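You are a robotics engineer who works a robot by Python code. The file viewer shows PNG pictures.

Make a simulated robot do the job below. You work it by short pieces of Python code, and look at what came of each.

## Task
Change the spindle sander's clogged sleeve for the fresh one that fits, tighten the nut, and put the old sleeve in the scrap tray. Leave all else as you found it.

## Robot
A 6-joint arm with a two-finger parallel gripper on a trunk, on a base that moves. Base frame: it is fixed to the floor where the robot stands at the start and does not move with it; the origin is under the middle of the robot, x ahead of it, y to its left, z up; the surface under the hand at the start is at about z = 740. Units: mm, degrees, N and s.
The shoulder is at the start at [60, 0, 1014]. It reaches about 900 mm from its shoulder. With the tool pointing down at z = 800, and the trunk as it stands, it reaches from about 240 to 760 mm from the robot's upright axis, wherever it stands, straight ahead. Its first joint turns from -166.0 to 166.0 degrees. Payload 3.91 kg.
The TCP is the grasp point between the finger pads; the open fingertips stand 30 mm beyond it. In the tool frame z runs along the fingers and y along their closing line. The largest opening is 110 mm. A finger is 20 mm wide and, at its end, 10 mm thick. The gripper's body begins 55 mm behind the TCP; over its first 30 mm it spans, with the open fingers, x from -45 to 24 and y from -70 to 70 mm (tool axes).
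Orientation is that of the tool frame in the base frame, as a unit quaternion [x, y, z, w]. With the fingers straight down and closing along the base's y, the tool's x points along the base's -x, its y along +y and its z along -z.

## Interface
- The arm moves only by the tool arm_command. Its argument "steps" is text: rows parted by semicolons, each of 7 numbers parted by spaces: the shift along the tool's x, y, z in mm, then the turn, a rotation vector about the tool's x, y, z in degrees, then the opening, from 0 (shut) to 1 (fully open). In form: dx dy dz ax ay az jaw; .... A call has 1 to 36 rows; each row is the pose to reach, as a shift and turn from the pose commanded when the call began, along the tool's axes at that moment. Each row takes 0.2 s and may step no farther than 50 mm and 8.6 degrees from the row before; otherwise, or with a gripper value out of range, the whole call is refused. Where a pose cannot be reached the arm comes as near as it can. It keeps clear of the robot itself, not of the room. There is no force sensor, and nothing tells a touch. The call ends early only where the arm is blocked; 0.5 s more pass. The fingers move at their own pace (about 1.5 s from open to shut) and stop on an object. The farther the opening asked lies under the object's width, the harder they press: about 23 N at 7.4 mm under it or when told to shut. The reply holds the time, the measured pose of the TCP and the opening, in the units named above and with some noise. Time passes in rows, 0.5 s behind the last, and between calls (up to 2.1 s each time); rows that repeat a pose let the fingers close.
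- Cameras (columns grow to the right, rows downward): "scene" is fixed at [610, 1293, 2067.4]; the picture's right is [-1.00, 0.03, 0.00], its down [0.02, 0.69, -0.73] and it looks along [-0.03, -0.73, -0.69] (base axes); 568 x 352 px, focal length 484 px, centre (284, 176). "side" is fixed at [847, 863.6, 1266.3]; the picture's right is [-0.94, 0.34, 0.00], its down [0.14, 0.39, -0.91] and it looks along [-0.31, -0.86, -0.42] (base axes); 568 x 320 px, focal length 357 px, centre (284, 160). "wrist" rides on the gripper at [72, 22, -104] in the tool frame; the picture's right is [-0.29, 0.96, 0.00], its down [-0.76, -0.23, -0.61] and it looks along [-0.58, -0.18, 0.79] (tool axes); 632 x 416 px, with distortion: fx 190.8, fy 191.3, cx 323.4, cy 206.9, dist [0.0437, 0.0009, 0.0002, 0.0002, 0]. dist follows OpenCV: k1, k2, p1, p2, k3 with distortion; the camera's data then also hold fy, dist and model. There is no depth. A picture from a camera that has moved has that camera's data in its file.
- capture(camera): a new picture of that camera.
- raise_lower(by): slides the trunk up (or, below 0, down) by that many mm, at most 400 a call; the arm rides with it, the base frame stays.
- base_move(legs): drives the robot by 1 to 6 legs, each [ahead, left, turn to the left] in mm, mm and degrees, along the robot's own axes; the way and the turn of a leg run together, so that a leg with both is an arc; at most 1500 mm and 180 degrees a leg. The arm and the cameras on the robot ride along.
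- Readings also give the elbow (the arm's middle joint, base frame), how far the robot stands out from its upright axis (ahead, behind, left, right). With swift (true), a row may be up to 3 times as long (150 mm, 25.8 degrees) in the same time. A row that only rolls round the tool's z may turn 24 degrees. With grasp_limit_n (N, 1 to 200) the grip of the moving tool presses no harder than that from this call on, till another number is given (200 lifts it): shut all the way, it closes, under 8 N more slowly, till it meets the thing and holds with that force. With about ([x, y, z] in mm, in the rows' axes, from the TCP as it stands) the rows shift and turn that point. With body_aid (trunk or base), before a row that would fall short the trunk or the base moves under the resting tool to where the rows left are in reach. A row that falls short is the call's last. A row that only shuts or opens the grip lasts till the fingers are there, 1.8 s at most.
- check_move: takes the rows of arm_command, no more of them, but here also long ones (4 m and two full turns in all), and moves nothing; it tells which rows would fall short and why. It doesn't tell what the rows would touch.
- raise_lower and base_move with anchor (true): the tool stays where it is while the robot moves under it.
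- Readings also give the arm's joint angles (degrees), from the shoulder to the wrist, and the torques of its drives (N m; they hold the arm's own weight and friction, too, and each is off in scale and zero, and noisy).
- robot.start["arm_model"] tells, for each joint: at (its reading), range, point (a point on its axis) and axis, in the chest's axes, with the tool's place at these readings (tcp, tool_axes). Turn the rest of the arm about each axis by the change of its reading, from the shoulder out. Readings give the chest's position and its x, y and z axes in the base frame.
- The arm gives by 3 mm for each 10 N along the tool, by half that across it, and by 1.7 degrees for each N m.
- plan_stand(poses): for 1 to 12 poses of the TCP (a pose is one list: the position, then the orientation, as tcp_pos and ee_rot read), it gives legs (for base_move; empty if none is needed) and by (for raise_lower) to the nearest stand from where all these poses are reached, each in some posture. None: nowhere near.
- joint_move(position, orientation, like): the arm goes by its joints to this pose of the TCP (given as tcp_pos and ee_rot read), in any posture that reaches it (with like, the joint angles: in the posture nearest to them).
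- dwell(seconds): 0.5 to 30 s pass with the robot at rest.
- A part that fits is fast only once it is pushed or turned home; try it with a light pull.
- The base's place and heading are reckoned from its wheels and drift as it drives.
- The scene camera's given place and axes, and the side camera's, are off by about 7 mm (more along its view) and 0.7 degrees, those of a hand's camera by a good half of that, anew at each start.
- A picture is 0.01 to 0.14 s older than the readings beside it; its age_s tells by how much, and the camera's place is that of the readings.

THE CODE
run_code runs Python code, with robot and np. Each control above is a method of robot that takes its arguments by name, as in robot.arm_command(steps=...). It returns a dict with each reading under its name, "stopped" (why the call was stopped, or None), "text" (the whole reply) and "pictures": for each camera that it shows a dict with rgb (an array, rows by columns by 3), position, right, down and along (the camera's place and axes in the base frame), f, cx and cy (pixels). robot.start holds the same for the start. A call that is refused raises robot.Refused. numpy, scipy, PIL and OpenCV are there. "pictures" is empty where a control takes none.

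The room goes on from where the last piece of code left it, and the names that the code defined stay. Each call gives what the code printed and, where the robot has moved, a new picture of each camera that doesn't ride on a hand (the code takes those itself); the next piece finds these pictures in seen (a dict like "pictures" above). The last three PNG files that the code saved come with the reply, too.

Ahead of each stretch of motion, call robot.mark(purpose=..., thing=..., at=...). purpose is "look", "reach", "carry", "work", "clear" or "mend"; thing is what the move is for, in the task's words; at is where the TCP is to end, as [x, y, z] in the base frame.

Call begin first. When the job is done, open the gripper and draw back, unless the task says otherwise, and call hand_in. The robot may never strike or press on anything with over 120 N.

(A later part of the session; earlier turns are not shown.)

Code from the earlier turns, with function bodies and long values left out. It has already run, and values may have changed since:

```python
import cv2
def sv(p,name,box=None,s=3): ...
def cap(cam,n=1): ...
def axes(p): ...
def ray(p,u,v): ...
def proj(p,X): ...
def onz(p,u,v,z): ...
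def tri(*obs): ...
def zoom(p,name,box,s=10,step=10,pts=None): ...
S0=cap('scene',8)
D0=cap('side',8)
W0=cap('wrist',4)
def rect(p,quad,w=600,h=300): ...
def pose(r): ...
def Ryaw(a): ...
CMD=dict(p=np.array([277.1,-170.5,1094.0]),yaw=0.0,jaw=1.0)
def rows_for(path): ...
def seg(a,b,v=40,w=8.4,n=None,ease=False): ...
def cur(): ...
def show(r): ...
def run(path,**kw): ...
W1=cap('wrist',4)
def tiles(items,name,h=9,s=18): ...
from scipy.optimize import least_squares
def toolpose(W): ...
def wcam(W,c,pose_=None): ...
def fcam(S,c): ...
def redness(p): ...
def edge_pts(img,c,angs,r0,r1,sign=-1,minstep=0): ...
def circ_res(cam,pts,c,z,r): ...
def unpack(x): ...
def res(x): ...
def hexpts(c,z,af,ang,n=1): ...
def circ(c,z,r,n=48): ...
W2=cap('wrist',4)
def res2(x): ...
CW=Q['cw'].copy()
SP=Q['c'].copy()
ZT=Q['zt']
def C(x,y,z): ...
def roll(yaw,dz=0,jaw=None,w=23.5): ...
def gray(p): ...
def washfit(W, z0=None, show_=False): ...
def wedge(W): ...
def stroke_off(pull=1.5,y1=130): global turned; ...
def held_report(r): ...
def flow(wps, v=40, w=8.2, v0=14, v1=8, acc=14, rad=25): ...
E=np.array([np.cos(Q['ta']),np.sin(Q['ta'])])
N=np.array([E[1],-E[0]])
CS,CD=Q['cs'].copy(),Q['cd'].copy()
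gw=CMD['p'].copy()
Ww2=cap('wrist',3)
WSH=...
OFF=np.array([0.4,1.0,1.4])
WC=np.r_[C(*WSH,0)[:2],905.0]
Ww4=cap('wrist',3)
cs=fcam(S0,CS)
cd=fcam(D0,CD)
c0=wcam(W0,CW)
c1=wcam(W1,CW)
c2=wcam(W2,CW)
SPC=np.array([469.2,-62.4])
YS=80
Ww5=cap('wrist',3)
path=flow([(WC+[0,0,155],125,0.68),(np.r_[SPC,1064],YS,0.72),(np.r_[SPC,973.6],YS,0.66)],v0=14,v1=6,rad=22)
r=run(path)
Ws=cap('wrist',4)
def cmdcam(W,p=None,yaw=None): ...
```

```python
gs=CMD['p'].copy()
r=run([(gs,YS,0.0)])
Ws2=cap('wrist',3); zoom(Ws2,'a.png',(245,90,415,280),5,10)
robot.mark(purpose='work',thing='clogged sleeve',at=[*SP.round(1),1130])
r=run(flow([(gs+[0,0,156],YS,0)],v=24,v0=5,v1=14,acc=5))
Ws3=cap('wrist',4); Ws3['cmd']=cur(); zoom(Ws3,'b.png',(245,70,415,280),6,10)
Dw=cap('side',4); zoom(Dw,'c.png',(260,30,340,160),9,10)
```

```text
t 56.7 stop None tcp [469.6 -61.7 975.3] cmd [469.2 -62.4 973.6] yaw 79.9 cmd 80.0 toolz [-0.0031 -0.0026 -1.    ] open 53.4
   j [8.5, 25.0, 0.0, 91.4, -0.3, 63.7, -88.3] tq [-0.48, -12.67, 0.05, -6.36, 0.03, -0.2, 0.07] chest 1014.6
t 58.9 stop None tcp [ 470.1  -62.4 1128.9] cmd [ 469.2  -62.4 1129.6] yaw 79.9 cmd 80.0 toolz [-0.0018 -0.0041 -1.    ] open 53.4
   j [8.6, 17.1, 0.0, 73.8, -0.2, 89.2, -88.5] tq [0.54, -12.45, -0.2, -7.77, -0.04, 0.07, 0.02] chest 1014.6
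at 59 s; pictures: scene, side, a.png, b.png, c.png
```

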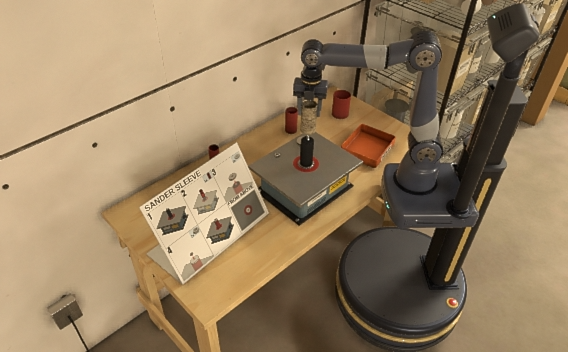

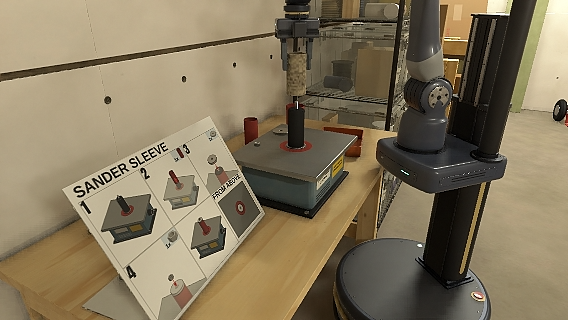

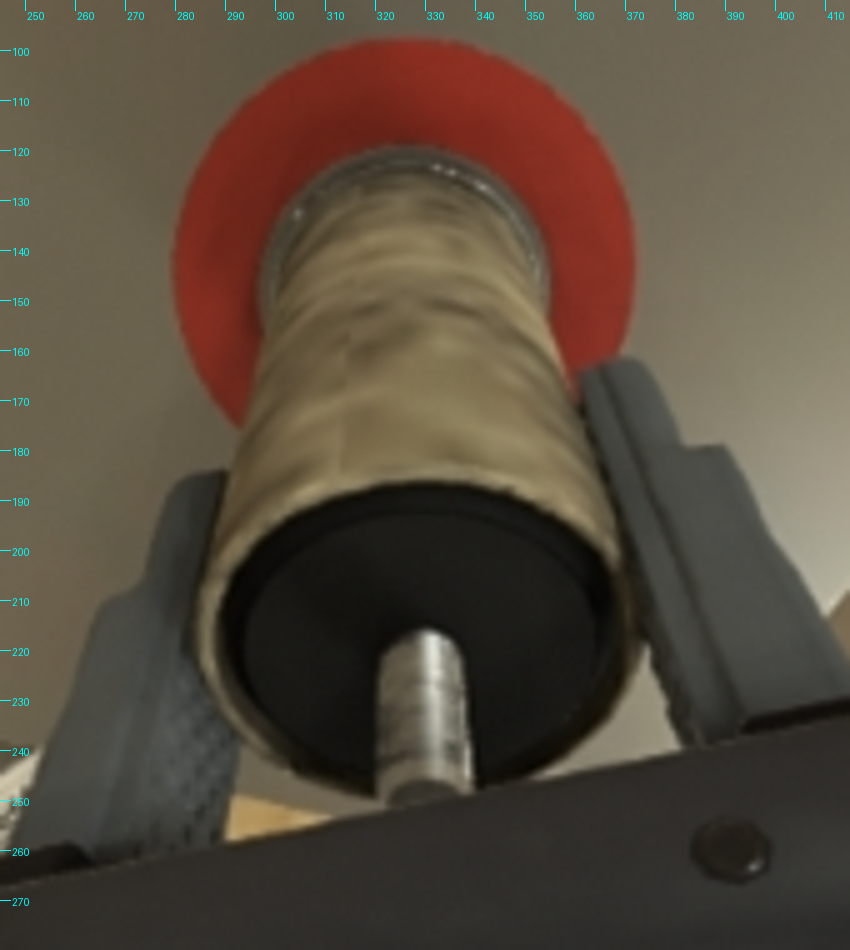

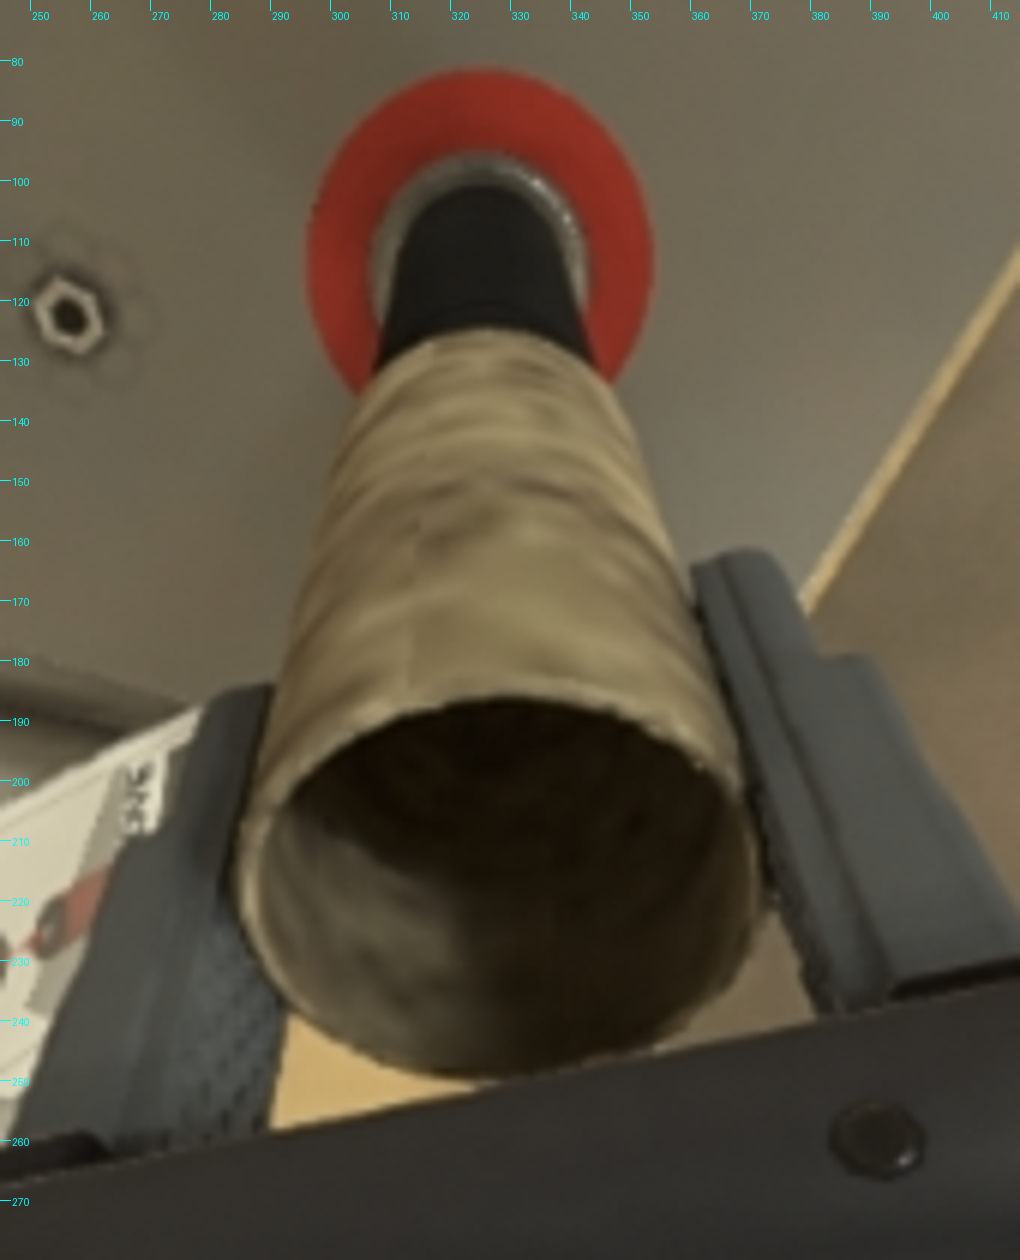

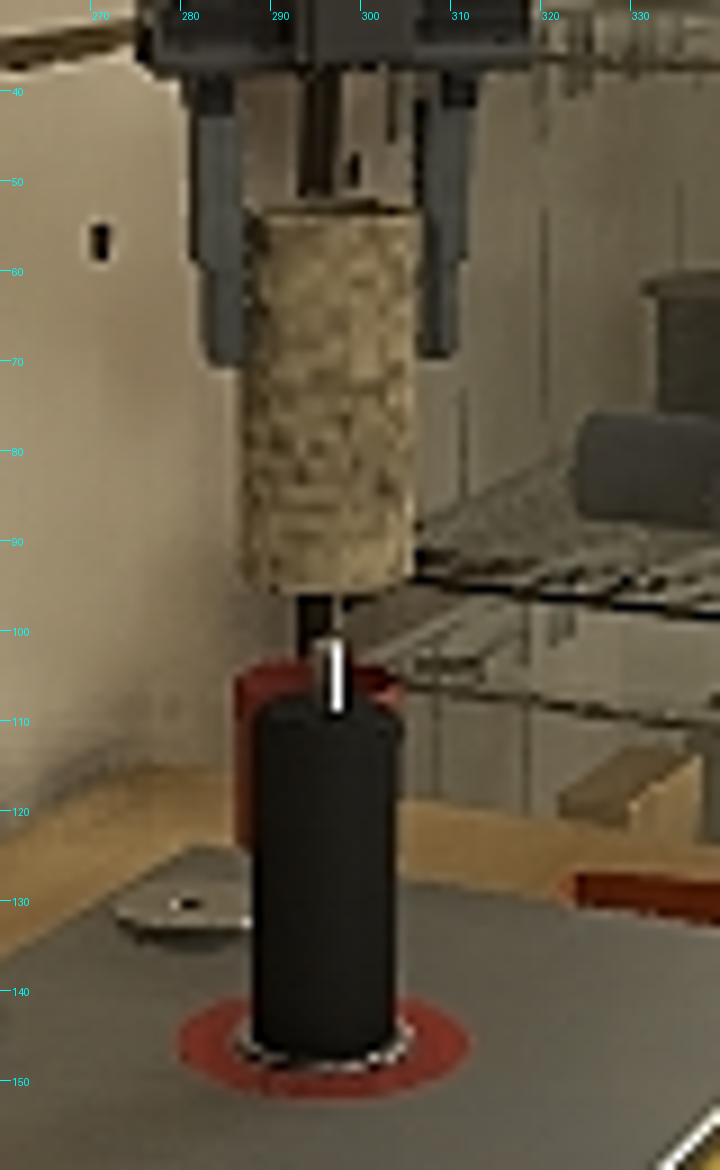

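```python
TR=np.array([186.,-306.])
robot.mark(purpose='carry',thing='clogged sleeve',at=[*TR,843])
path=flow([(C(400,-120,1131),YS-4,0),(C(*TR,1020),60,0),(C(*TR,843),60,0)],v=45,v0=14,v1=4,rad=70)
print(len(path),robot.check_move(steps=rows_for(path))['text'])
r=run(path)
Wt=cap('wrist',3); sv(Wt,'a.png',None,2)
St=cap('scene',3); zoom(St,'b.png',(320,70,420,180),9,10)
```

```text
16 every row is in reach
t 62.4 stop None tcp [ 184.9 -307.7  842.2] cmd [ 185.6 -307.   841.6] yaw 60.0 cmd 60.0 toolz [ 0.0035  0.002  -1.    ] open 53.4
   j [68.0, 31.3, 0.0, 113.8, 0.3, 34.7, -128.2] tq [-0.04, -12.23, 0.04, -3.62, -0.01, -0.06, -0.01] chest 1013.3
at 62 s; pictures: scene, side, a.png, b.png
```

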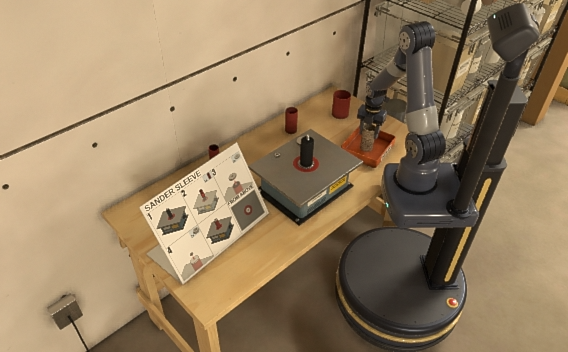

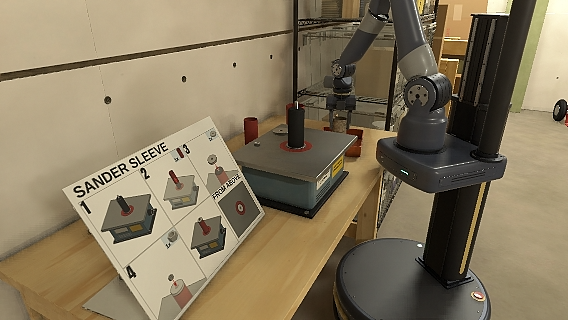

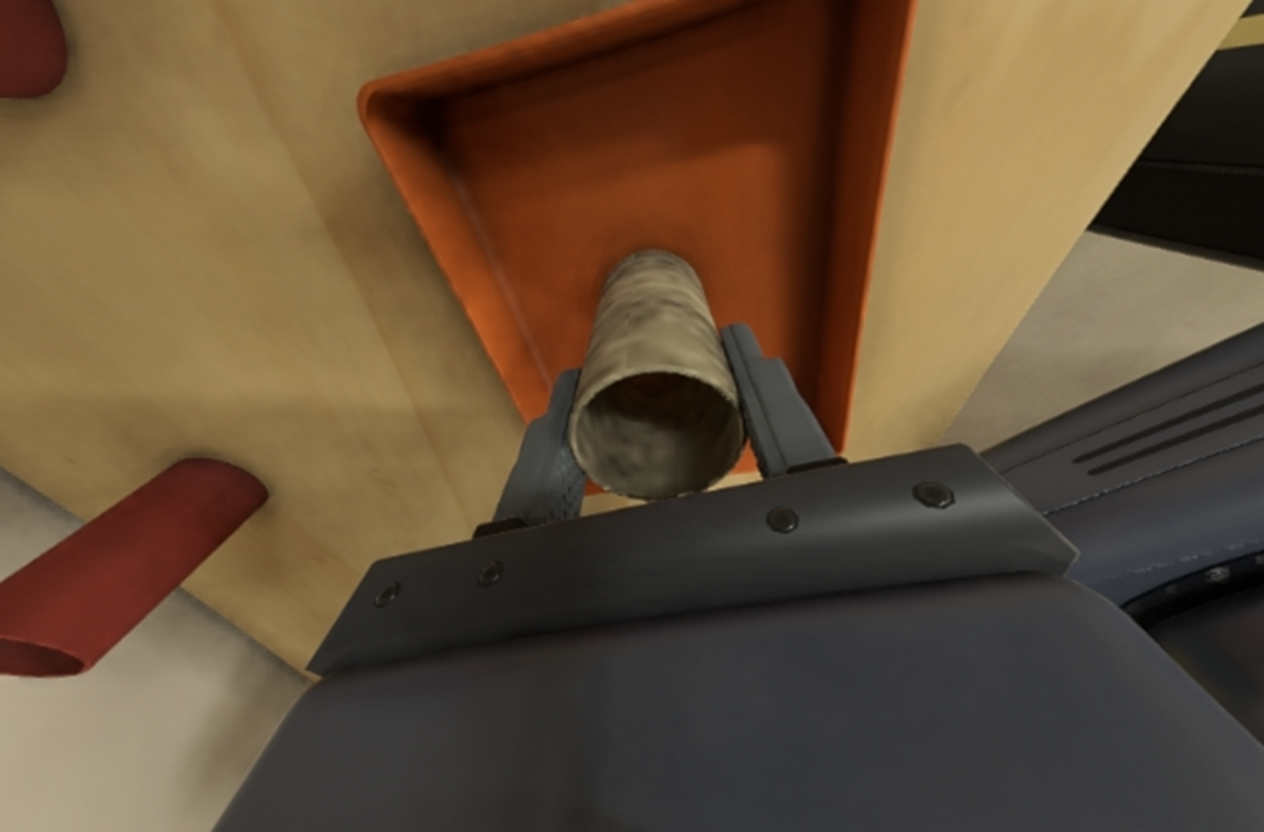

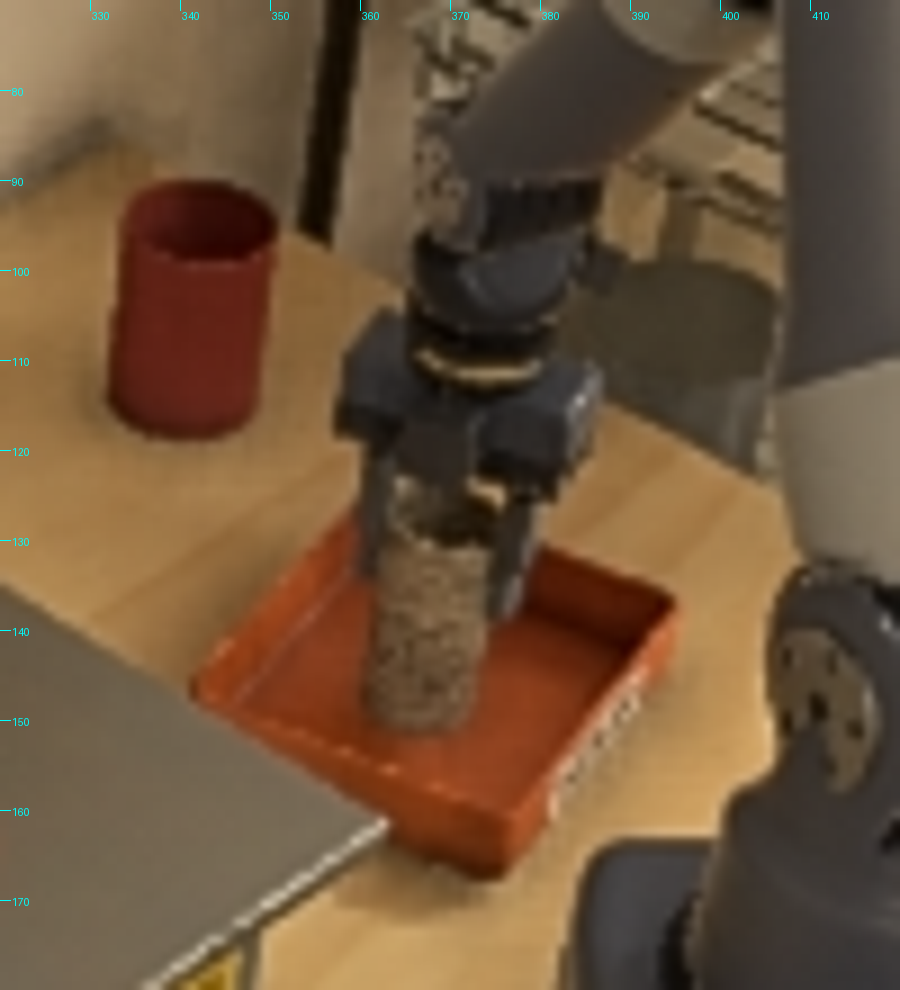

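```python
Wt['cmd']=cur(); ct=cmdcam(Wt)
print('floor corner',tri((ct,221.5,51.5),(c0,190.5,97),(cs,361.5,130.5)))
# silhouette fit of a standing cylinder
def cyl_sd(cam,pts,c,z0,z1,r):
    H=cv2.convexHull(np.vstack([proj(cam,circ(c,z0,r,90)),proj(cam,circ(c,z1,r,90))]).astype(np.float32))
    return np.array([cv2.pointPolygonTest(H,(float(u),float(v)),True) for u,v in pts])
def red_contour(W,seed,thr=0.25):
    m=cv2.resize(redness(W).astype(np.float32),None,fx=4,fy=4,interpolation=cv2.INTER_CUBIC)>thr
    n,l=cv2.connectedComponents(m.astype(np.uint8)); k=l[int(seed[1]*4),int(seed[0]*4)]
    cs_,_=cv2.findContours((l==k).astype(np.uint8),cv2.RETR_EXTERNAL,cv2.CHAIN_APPROX_NONE)
    p=(max(cs_,key=len)[:,0]+0.5)/4
    h,w=W['rgb'].shape[:2]; return p[(p[:,0]>3)&(p[:,0]<w-3)&(p[:,1]>3)&(p[:,1]<h-3)][::12]
k_t=red_contour(Wt,(80,270)); k_2=red_contour(W2,(590,40)); k_1=red_contour(W1,(314,240)); k_1=k_1[k_1[:,1]<249]
def f(x): return np.concatenate([cyl_sd(cm,k,x[:2],x[2],x[2]+114.3,x[3]) for cm,k in((ct,k_t),(c2,k_2),(c1,k_1))])
s=least_squares(f,[509,-436,740,26.8],loss='soft_l1',f_scale=0.5,diff_step=1e-3,x_scale=1); print(s.x.round(1),np.median(np.abs(s.fun)))
FS=s.x.copy()
zoom(Wt,'a.png',(0,210,160,350),7,10,np.vstack([proj(ct,circ(FS[:2],FS[2],FS[3])),proj(ct,circ(FS[:2],FS[2]+114.3,FS[3]))]))
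```

```text
floor corner (array([ 188.1, -423. ,  747.6]), [4.4, 1.0, 3.4])
[ 507.8 -437.7  738.    26.5] 0.26278076325589245
at 62 s; pictures: a.png
```

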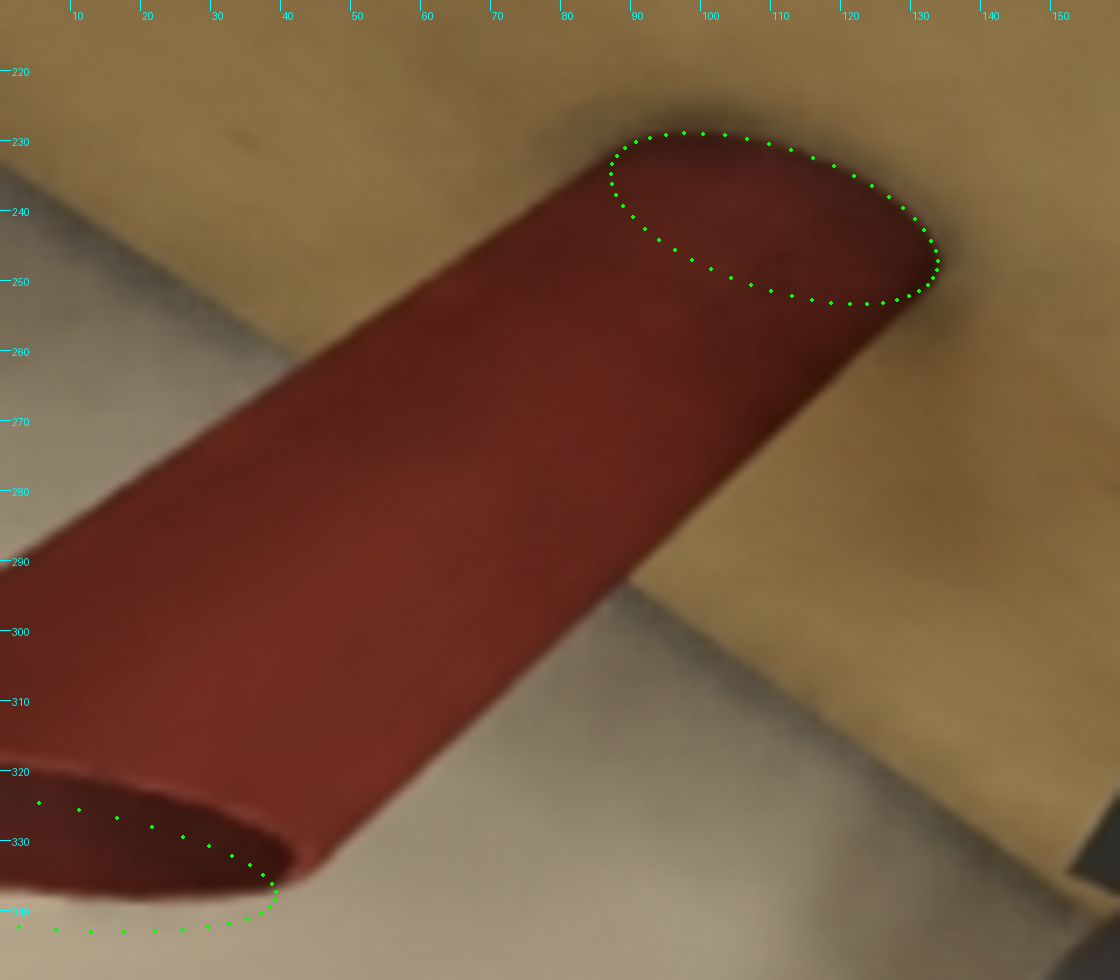

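```python
def f(x): return np.concatenate([cyl_sd(cm,k,x[:2],x[2],x[2]+x[4],x[3]) for cm,k in((ct,k_t),(c2,k_2),(c1,k_1))])
s=least_squares(f,[508,-437,738,26.6,110],loss='soft_l1',f_scale=0.5,diff_step=1e-3,x_scale=1); print(s.x.round(1),np.median(np.abs(s.fun))); FS=s.x.copy()
# old sleeve in the side picture taken when it hung above the drum
cdw=fcam(Dw,CD); d=cdw['position'][:2]-SP; d/=np.linalg.norm(d); fr=SP+26.8*d
zs=np.linspace(1000,1170,1701); vs=proj(cdw,np.c_[np.tile(fr,(len(zs),1)),zs])[:,1]
for v in(53.5,96.1): print(v,zs[np.argmin(abs(vs-v))])
# from the wrist: near bottom edge at v=124.4, near top edge at v=183.7
cw3=wcam(Ws3,CW,(np.zeros(3),Ryaw(0))); dd=cw3['position'][:2]/np.linalg.norm(cw3['position'][:2])*26.9
zs=np.linspace(-130,30,1601); vs=proj(cw3,np.c_[np.tile(dd,(len(zs),1)),zs])[:,1]
for v in(124.4,183.5): print(v,zs[np.argmin(abs(vs-v))])
zoom(Ws3,'a.png',(290,85,360,145),16,5)
```

```text
[ 507.8 -437.7  739.2   26.6  108.5] 0.18333754146092757
53.5 1146.2
96.1 1032.3
124.4 -99.6
183.5 13.300000000000011
at 62 s; pictures: a.png
```

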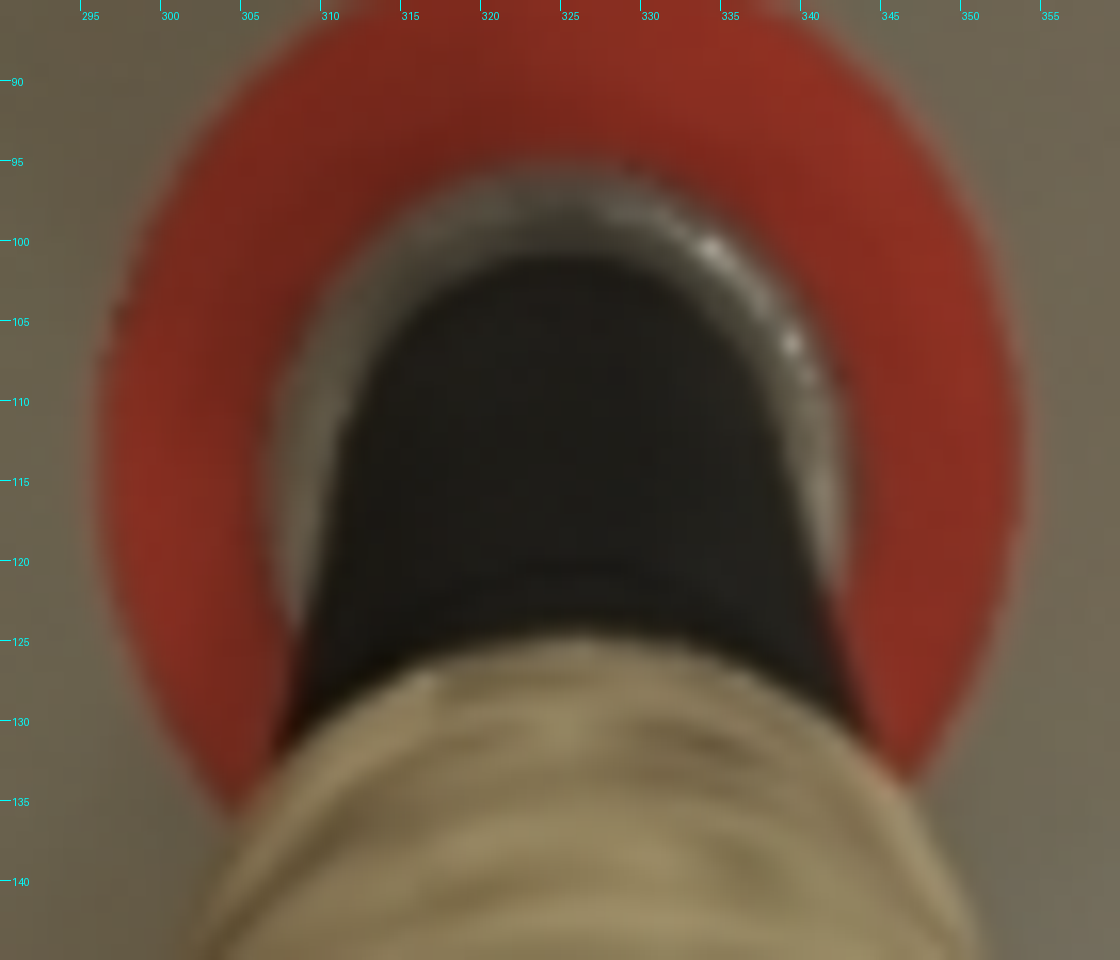

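```python
pt=CMD['p'].copy()
robot.mark(purpose='clear',thing='clogged sleeve',at=[*TR,925])
r=run([(pt,60,0.68)])
robot.mark(purpose='reach',thing='fresh sleeve',at=[507.8,-437.7,838])
path=flow([(pt+[0,0,95],60,0.72),(C(FS[0],FS[1],935),YS,0.74),(C(FS[0],FS[1],838),YS,0.70)],v=45,v0=12,v1=6,rad=30)
print(len(path),robot.check_move(steps=rows_for(path))['text'])
r=run(path)
Wf=cap('wrist',4); Wf['cmd']=cur(); print(toolpose(Wf)[0].round(2))
cf=cmdcam(Wf)
zoom(Wf,'a.png',(245,100,415,280),7,5,proj(cf,np.vstack([circ(FS[:2],FS[2],26.7),circ(FS[:2],FS[2]+111,26.7)])))
```

```text
t 63.2 stop None tcp [ 185.  -307.2  842.6] cmd [ 185.6 -307.   841.6] yaw 60.0 cmd 60.0 toolz [ 0.0035  0.002  -1.    ] open 74.9
   j [68.0, 31.2, 0.0, 113.9, 0.4, 34.8, -128.2] tq [0.33, -12.47, -0.02, -3.89, -0.09, 0.0, 0.06] chest 1013.3
15 every row is in reach
t 66.7 stop None tcp [ 507.3 -441.9  837.3] cmd [ 507.4 -438.7  836.6] yaw 79.7 cmd 80.0 toolz [-0.0041  0.0018 -1.    ] open 77.9
   j [44.5, 66.5, 0.0, 43.6, -0.1, 70.0, -124.3] tq [-0.22, -24.52, 0.1, -6.59, -0.08, -0.04, 0.06] chest 1014.7
[ 507.82 -439.72  836.22]
at 67 s; pictures: scene, side, a.png
```

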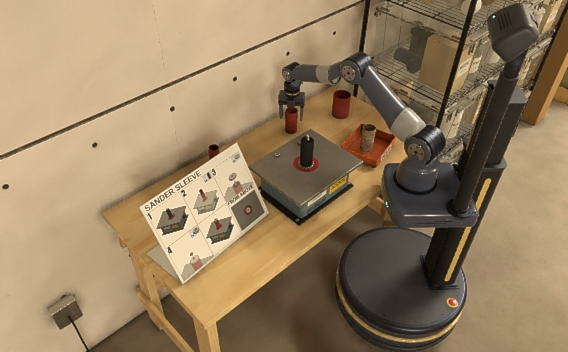

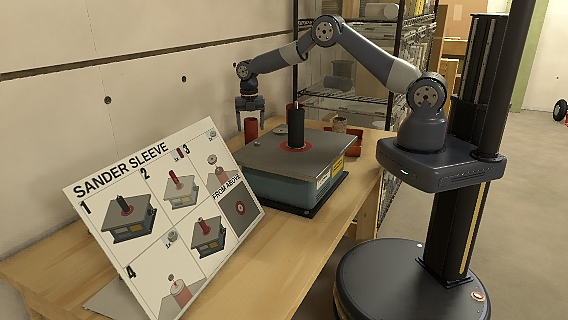

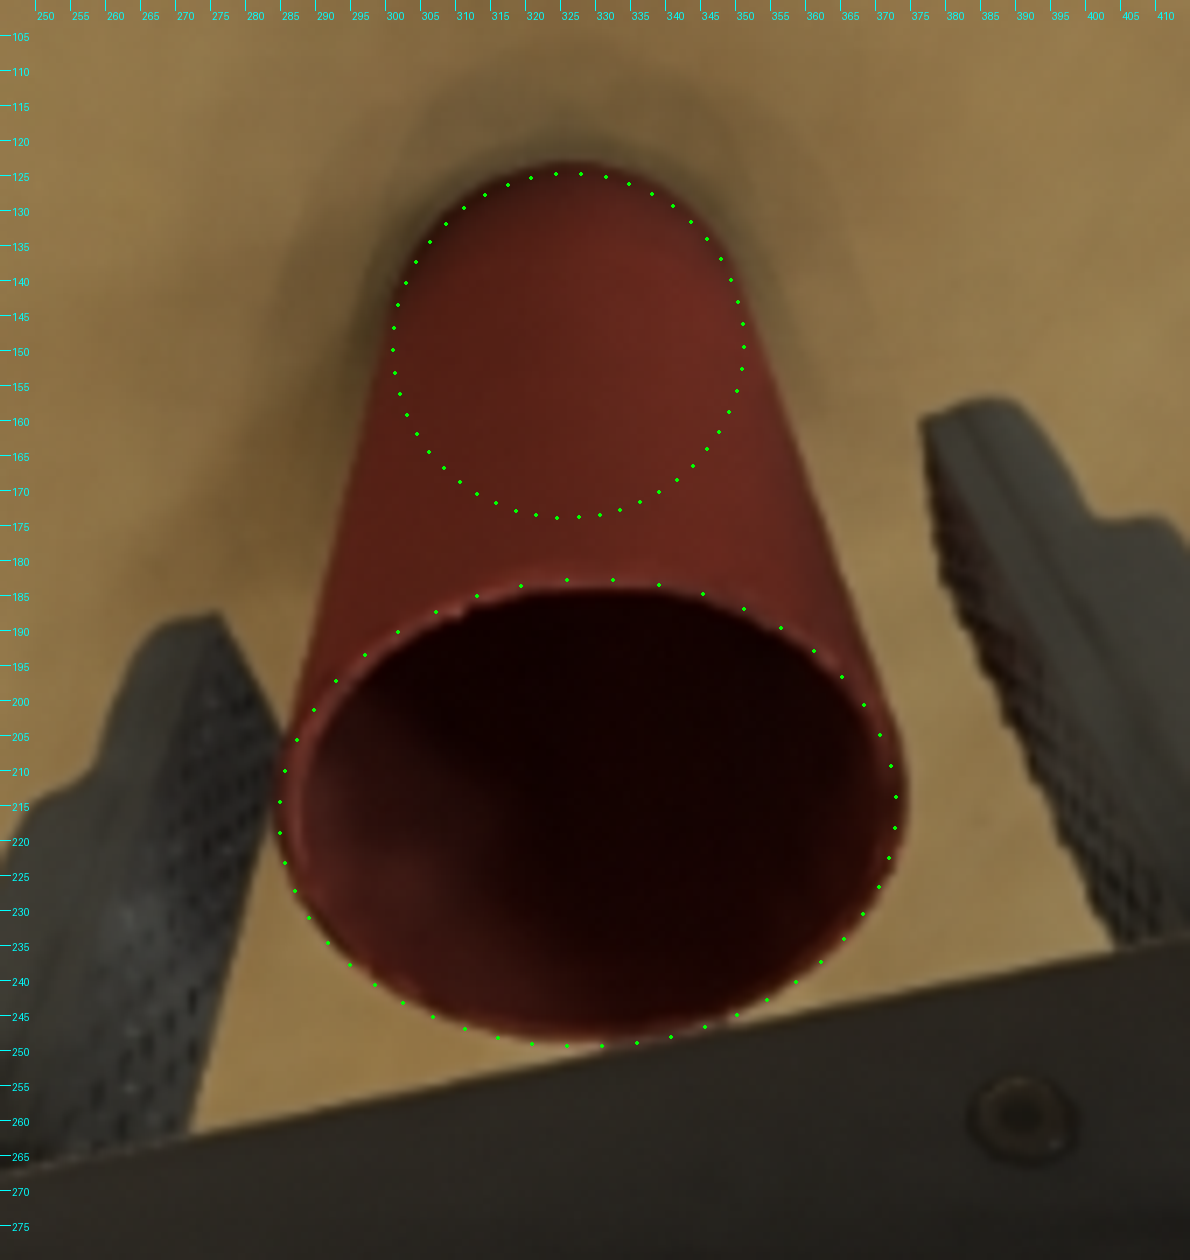

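```python
pf=CMD['p'].copy()
r=run([(pf,YS,0.0)])
Wf2=cap('wrist',3)
if 51.5<r['opening']<55.5:
    robot.mark(purpose='carry',thing='fresh sleeve',at=[*SP.round(1),1098])
    path=flow([(pf+[0,0,150],YS,0),(np.r_[485,-210,1150],YS,0),(np.r_[SPC,1150],YS,0),(np.r_[SPC+[0,1.0],1097],YS,0)],v=42,v0=10,v1=6,rad=45)
    print(len(path),robot.check_move(steps=rows_for(path))['text'])
    print(np.array([q[0] for q in path]).round(0)[-8:])
    r=run(path)
    Wf3=cap('wrist',4); Wf3['cmd']=cur(); print(toolpose(Wf3)[0].round(2))
    zoom(Wf3,'a.png',(265,75,395,260),7,5)
    Dw2=cap('side',6); zoom(Dw2,'b.png',(270,55,325,155),12,5)
```

```text
t 68.7 stop None tcp [ 505.8 -439.4  836.8] cmd [ 507.4 -438.7  836.6] yaw 79.8 cmd 80.0 toolz [ 0.0031  0.0026 -1.    ] open 53.9
   j [44.6, 66.3, 0.0, 44.1, 0.3, 69.5, -124.5] tq [0.7, -24.81, -0.04, -7.05, -0.07, -0.06, 0.01] chest 1014.7
18 every row is in reach
[[ 486. -222. 1138.]
 [ 482. -184. 1149.]
 [ 478. -144. 1150.]
 [ 474. -104. 1150.]
 [ 470.  -72. 1146.]
 [ 469.  -62. 1124.]
 [ 469.  -62. 1107.]
 [ 469.  -61. 1097.]]
t 73.3 stop None tcp [ 469.6  -61.7 1098.7] cmd [ 469.2  -61.4 1097. ] yaw 79.8 cmd 80.0 toolz [ 2.8e-03 -3.0e-04 -1.0e+00] open 53.9
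   j [8.7, 17.6, 0.0, 78.6, 0.2, 83.6, -88.5] tq [0.55, -11.95, 0.27, -8.4, -0.01, -0.05, 0.03] chest 1013.9
[ 471.31  -60.83 1098.34]
at 73 s; pictures: scene, side, a.png, b.png
```

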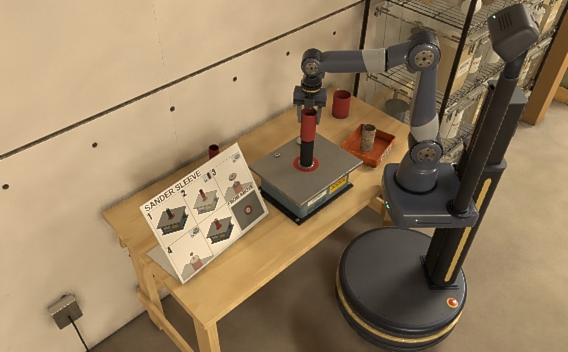

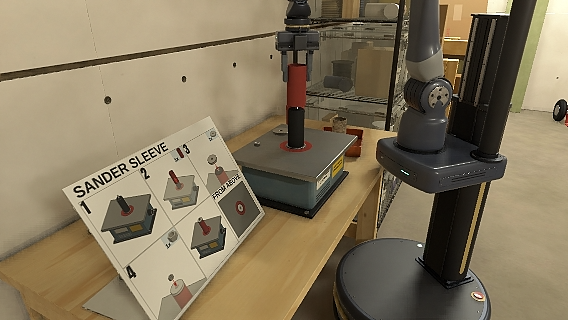

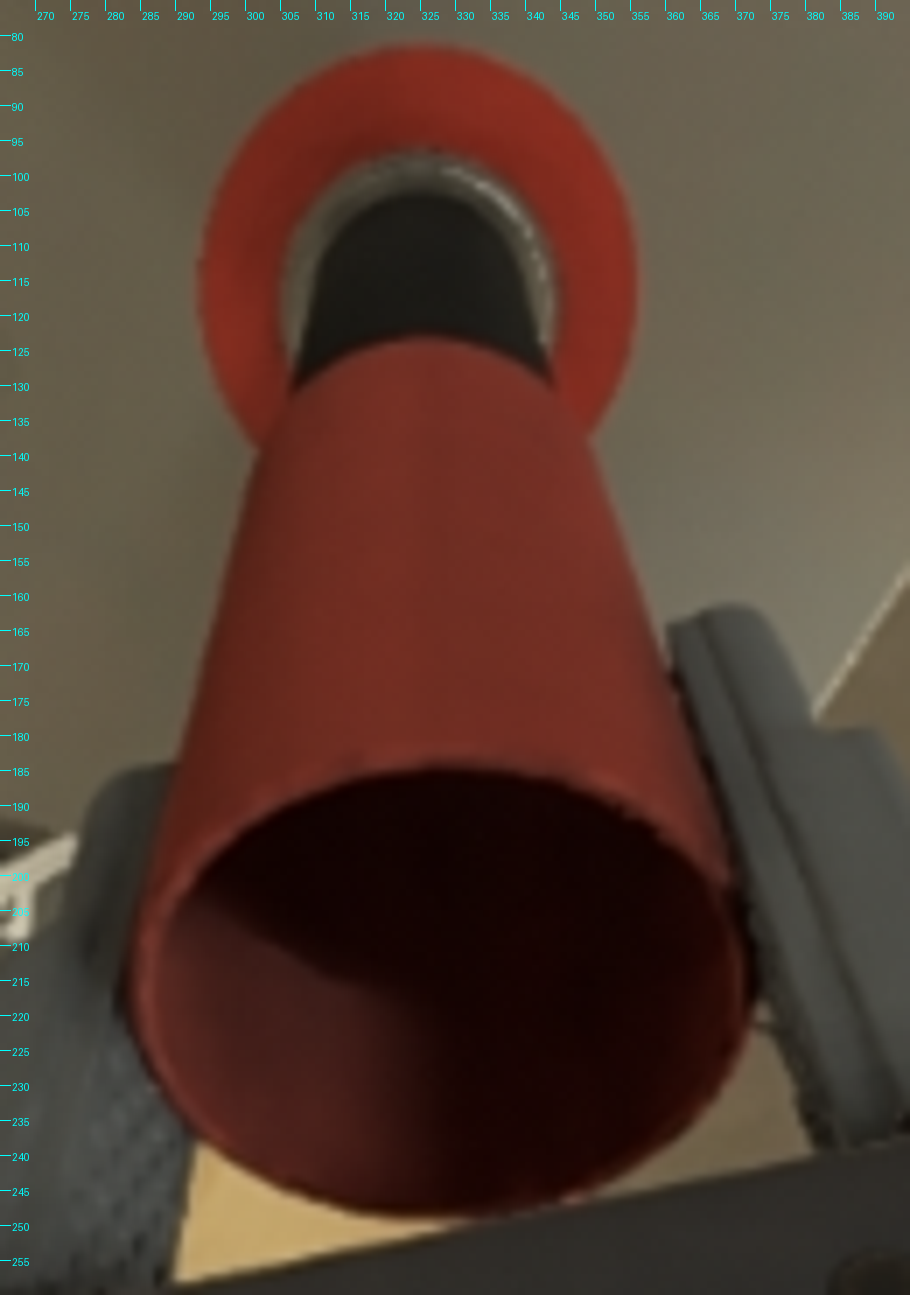

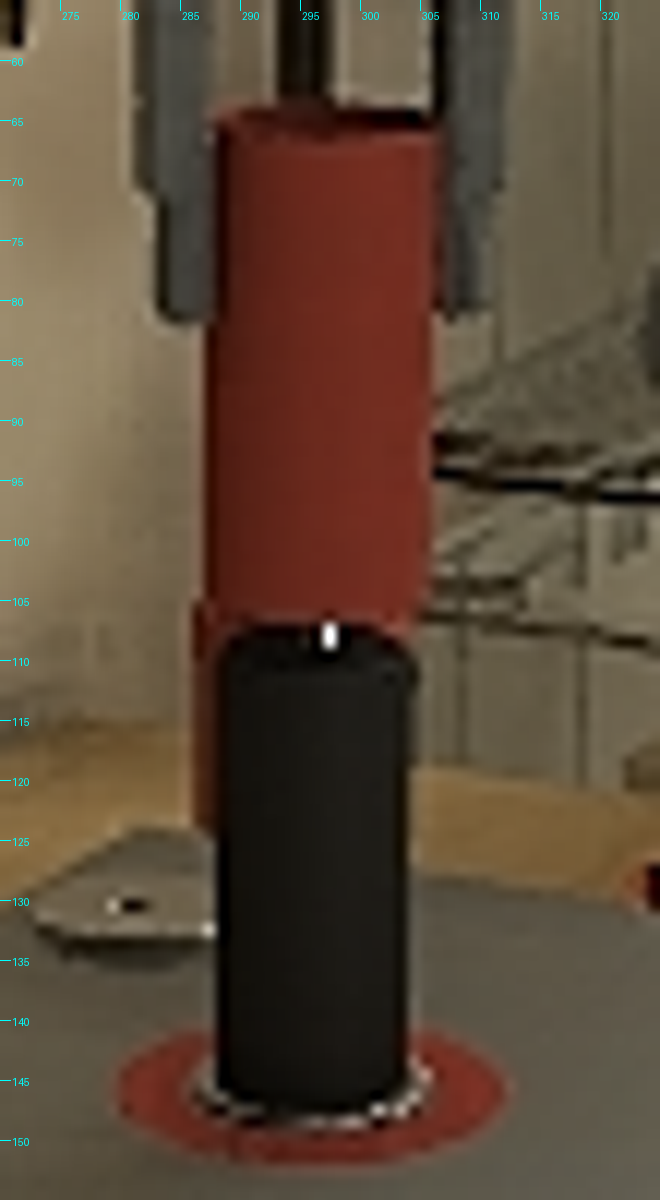

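```python
def ringfit(W,cam):
    red=redness(W); c=proj(cam,np.r_[SP,ZT+.5])[0]; rr=np.linalg.norm(proj(cam,circ(SP,ZT+.5,48.87))-c,axis=1)
    ring=edge_pts(red,c,np.arange(155,386,6),rr.min()-4,rr.max()+4,minstep=0.002)
    s=least_squares(lambda x:circ_res(cam,ring,x,ZT+.5,48.87),SP,loss='soft_l1',f_scale=0.3); return s.x
cf3=cmdcam(Wf3); rc=ringfit(Wf3,cf3); print('ring',rc.round(2))
for W in(Ws,Ws3): print('ref ring',ringfit(W,cmdcam(W,W['cmd'][0],W['cmd'][1])).round(2))
R_=Wf3['f32'][...,0]
bot=edge_pts(R_,(325.5,147),np.arange(230,311,5),20,28,sign=-1)
zb=CMD['p'][2]+OFF[2]-98.5
s=least_squares(lambda x:circ_res(cf3,bot,x,zb,27.0),SP); print('fresh bottom',s.x.round(2),np.std(s.fun).round(2))
R_=Ws3['f32'][...,0]; cam=cmdcam(Ws3,Ws3['cmd'][0],YS)
bot=edge_pts(R_,(325.5,148),np.arange(230,311,5),20,28,sign=-1)
s=least_squares(lambda x:circ_res(cam,bot,x,Ws3['cmd'][0][2]+OFF[2]-99.5,27.0),SP); print('old bottom',s.x.round(2),np.std(s.fun).round(2))
```

```text
ring [469.12 -62.21]
ref ring [470.2 -61.9]
ref ring [469.9  -60.42]
fresh bottom [469.58 -61.66] 0.07
old bottom [469.95 -61.01] 0.05
at 73 s; pictures: none, as the robot has not moved
```

```python
robot.mark(purpose='work',thing='fresh sleeve',at=[*SP.round(1),973])
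xy=CMD['p'][:2]+[-0.4,-0.7]
path=[(np.r_[xy,z],YS,0) for z in(1091,1085,1079,1071,1059,1044,1028,1012,998,987,979,974,971)]
r=run(path)
Wf4=cap('wrist',4); Wf4['cmd']=cur(); print(toolpose(Wf4)[0].round(2))
zoom(Wf4,'a.png',(245,90,415,280),7,5)
Dw2=cap('side',6); zoom(Dw2,'b.png',(270,85,325,155),16,5)
```

```text
t 76.2 stop None tcp [468.6 -61.8 974.2] cmd [468.8 -62.1 971. ] yaw 79.8 cmd 80.0 toolz [ 2.8e-03 -3.0e-04 -1.0e+00] open 53.9
   j [8.7, 24.8, 0.0, 91.8, 0.1, 63.2, -88.6] tq [0.25, -9.82, -0.09, -4.73, -0.01, 0.18, 0.04] chest 1014.1
[469.25 -62.27 975.46]
at 76 s; pictures: scene, side, a.png, b.png
```

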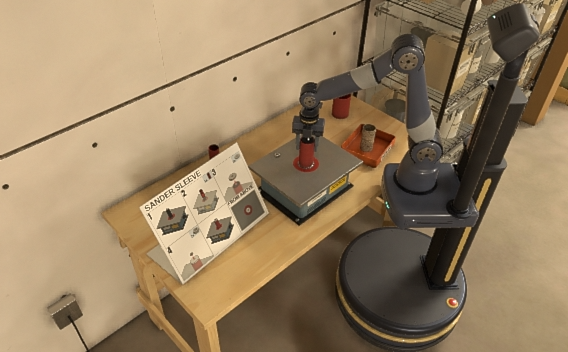

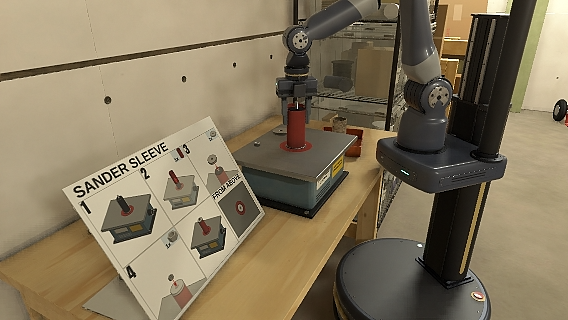

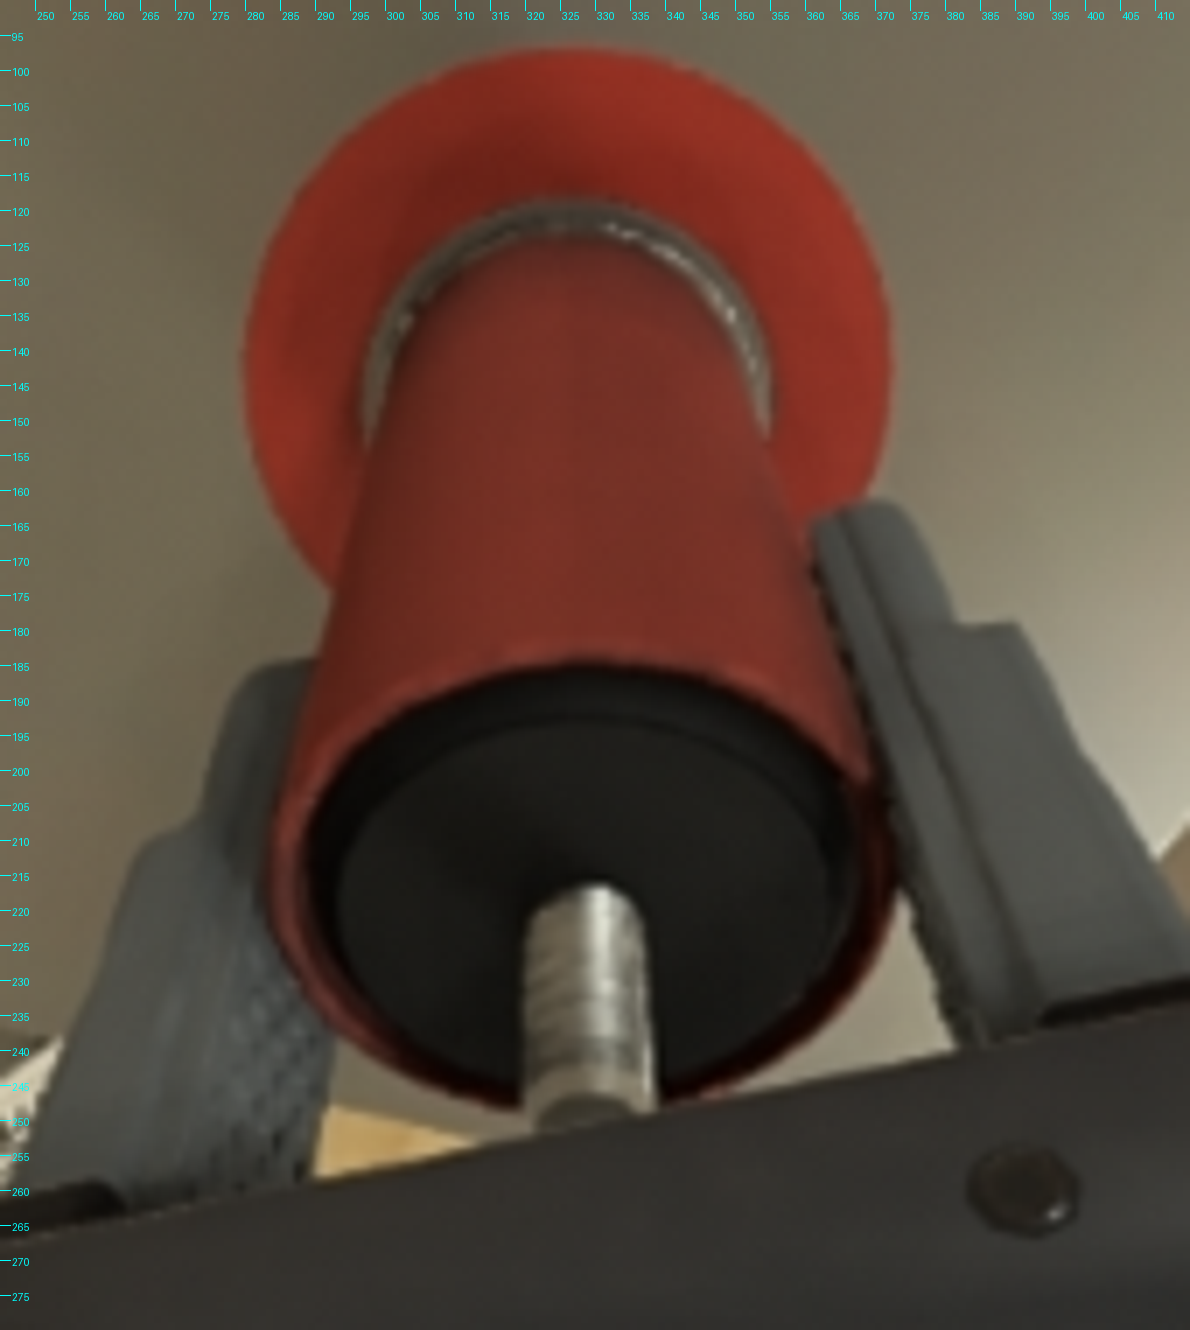

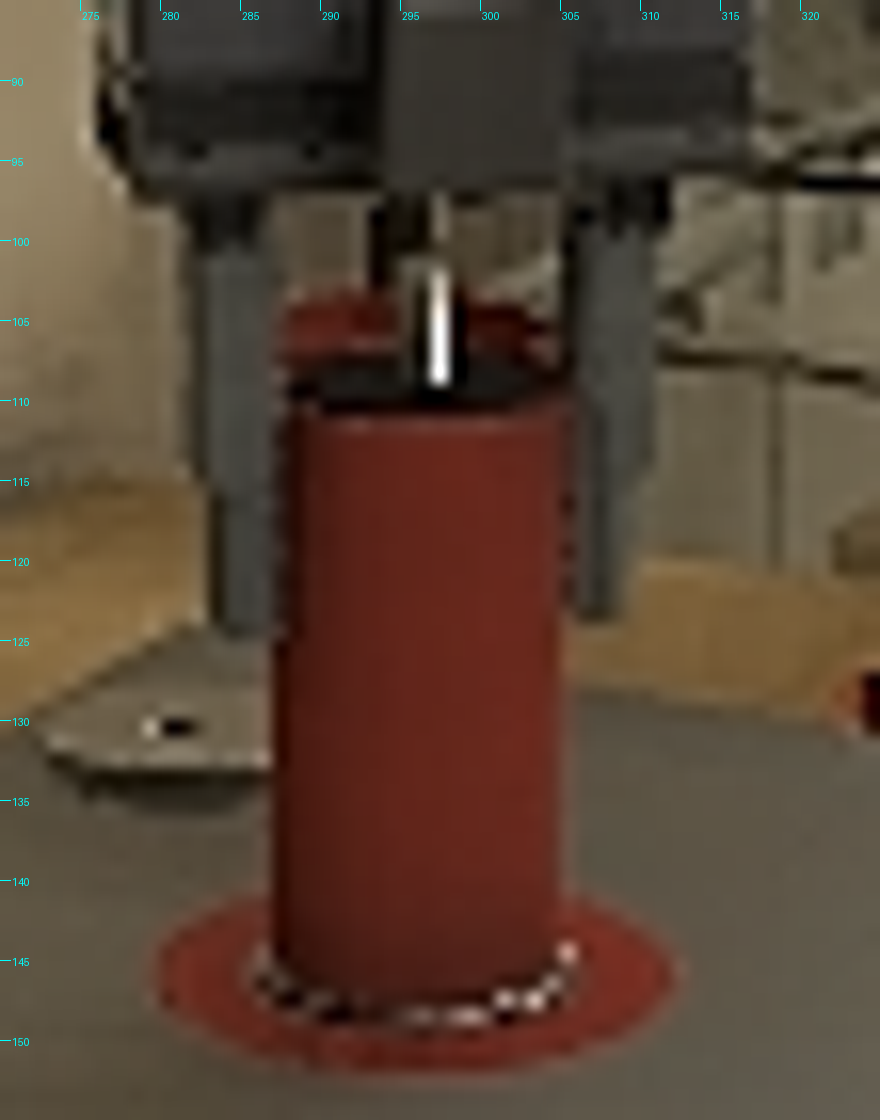

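```python
p_=CMD['p'].copy()
robot.mark(purpose='clear',thing='fresh sleeve',at=[*SP.round(1),1062])
r=run([(p_+[0,0,2],YS,0.66)])
robot.mark(purpose='reach',thing='washer',at=[*WSH.round(1),906])
path=flow([(np.r_[p_[:2],1068],YS,0.70),(np.r_[WC[:2],1062],130,0.68),(WC,130,0.64)],v0=14,v1=5,rad=22)
print(len(path)); r=run(path)
Ww6=cap('wrist',3); zoom(Ww6,'a.png',(255,110,405,240),8,5)
```

```text
t 77.0 stop None tcp [468.  -62.6 972. ] cmd [468.8 -62.1 973. ] yaw 79.8 cmd 80.0 toolz [ 0.0015  0.0013 -1.    ] open 73.0
   j [8.7, 24.9, 0.0, 91.8, 0.1, 63.2, -88.6] tq [0.03, -13.9, 0.15, -6.78, -0.06, 0.01, 0.04] chest 1013.8
15
t 80.6 stop None tcp [ 469.2 -190.7  905.9] cmd [ 469.8 -189.9  905. ] yaw 130.2 cmd 130.0 toolz [ 0.0028 -0.0035 -1.    ] open 70.9
   j [25.0, 36.2, 0.0, 88.3, 0.0, 55.3, -155.2] tq [-0.01, -16.64, -0.02, -5.61, -0.04, 0.05, 0.13] chest 1013.9
at 81 s; pictures: scene, side, a.png
```

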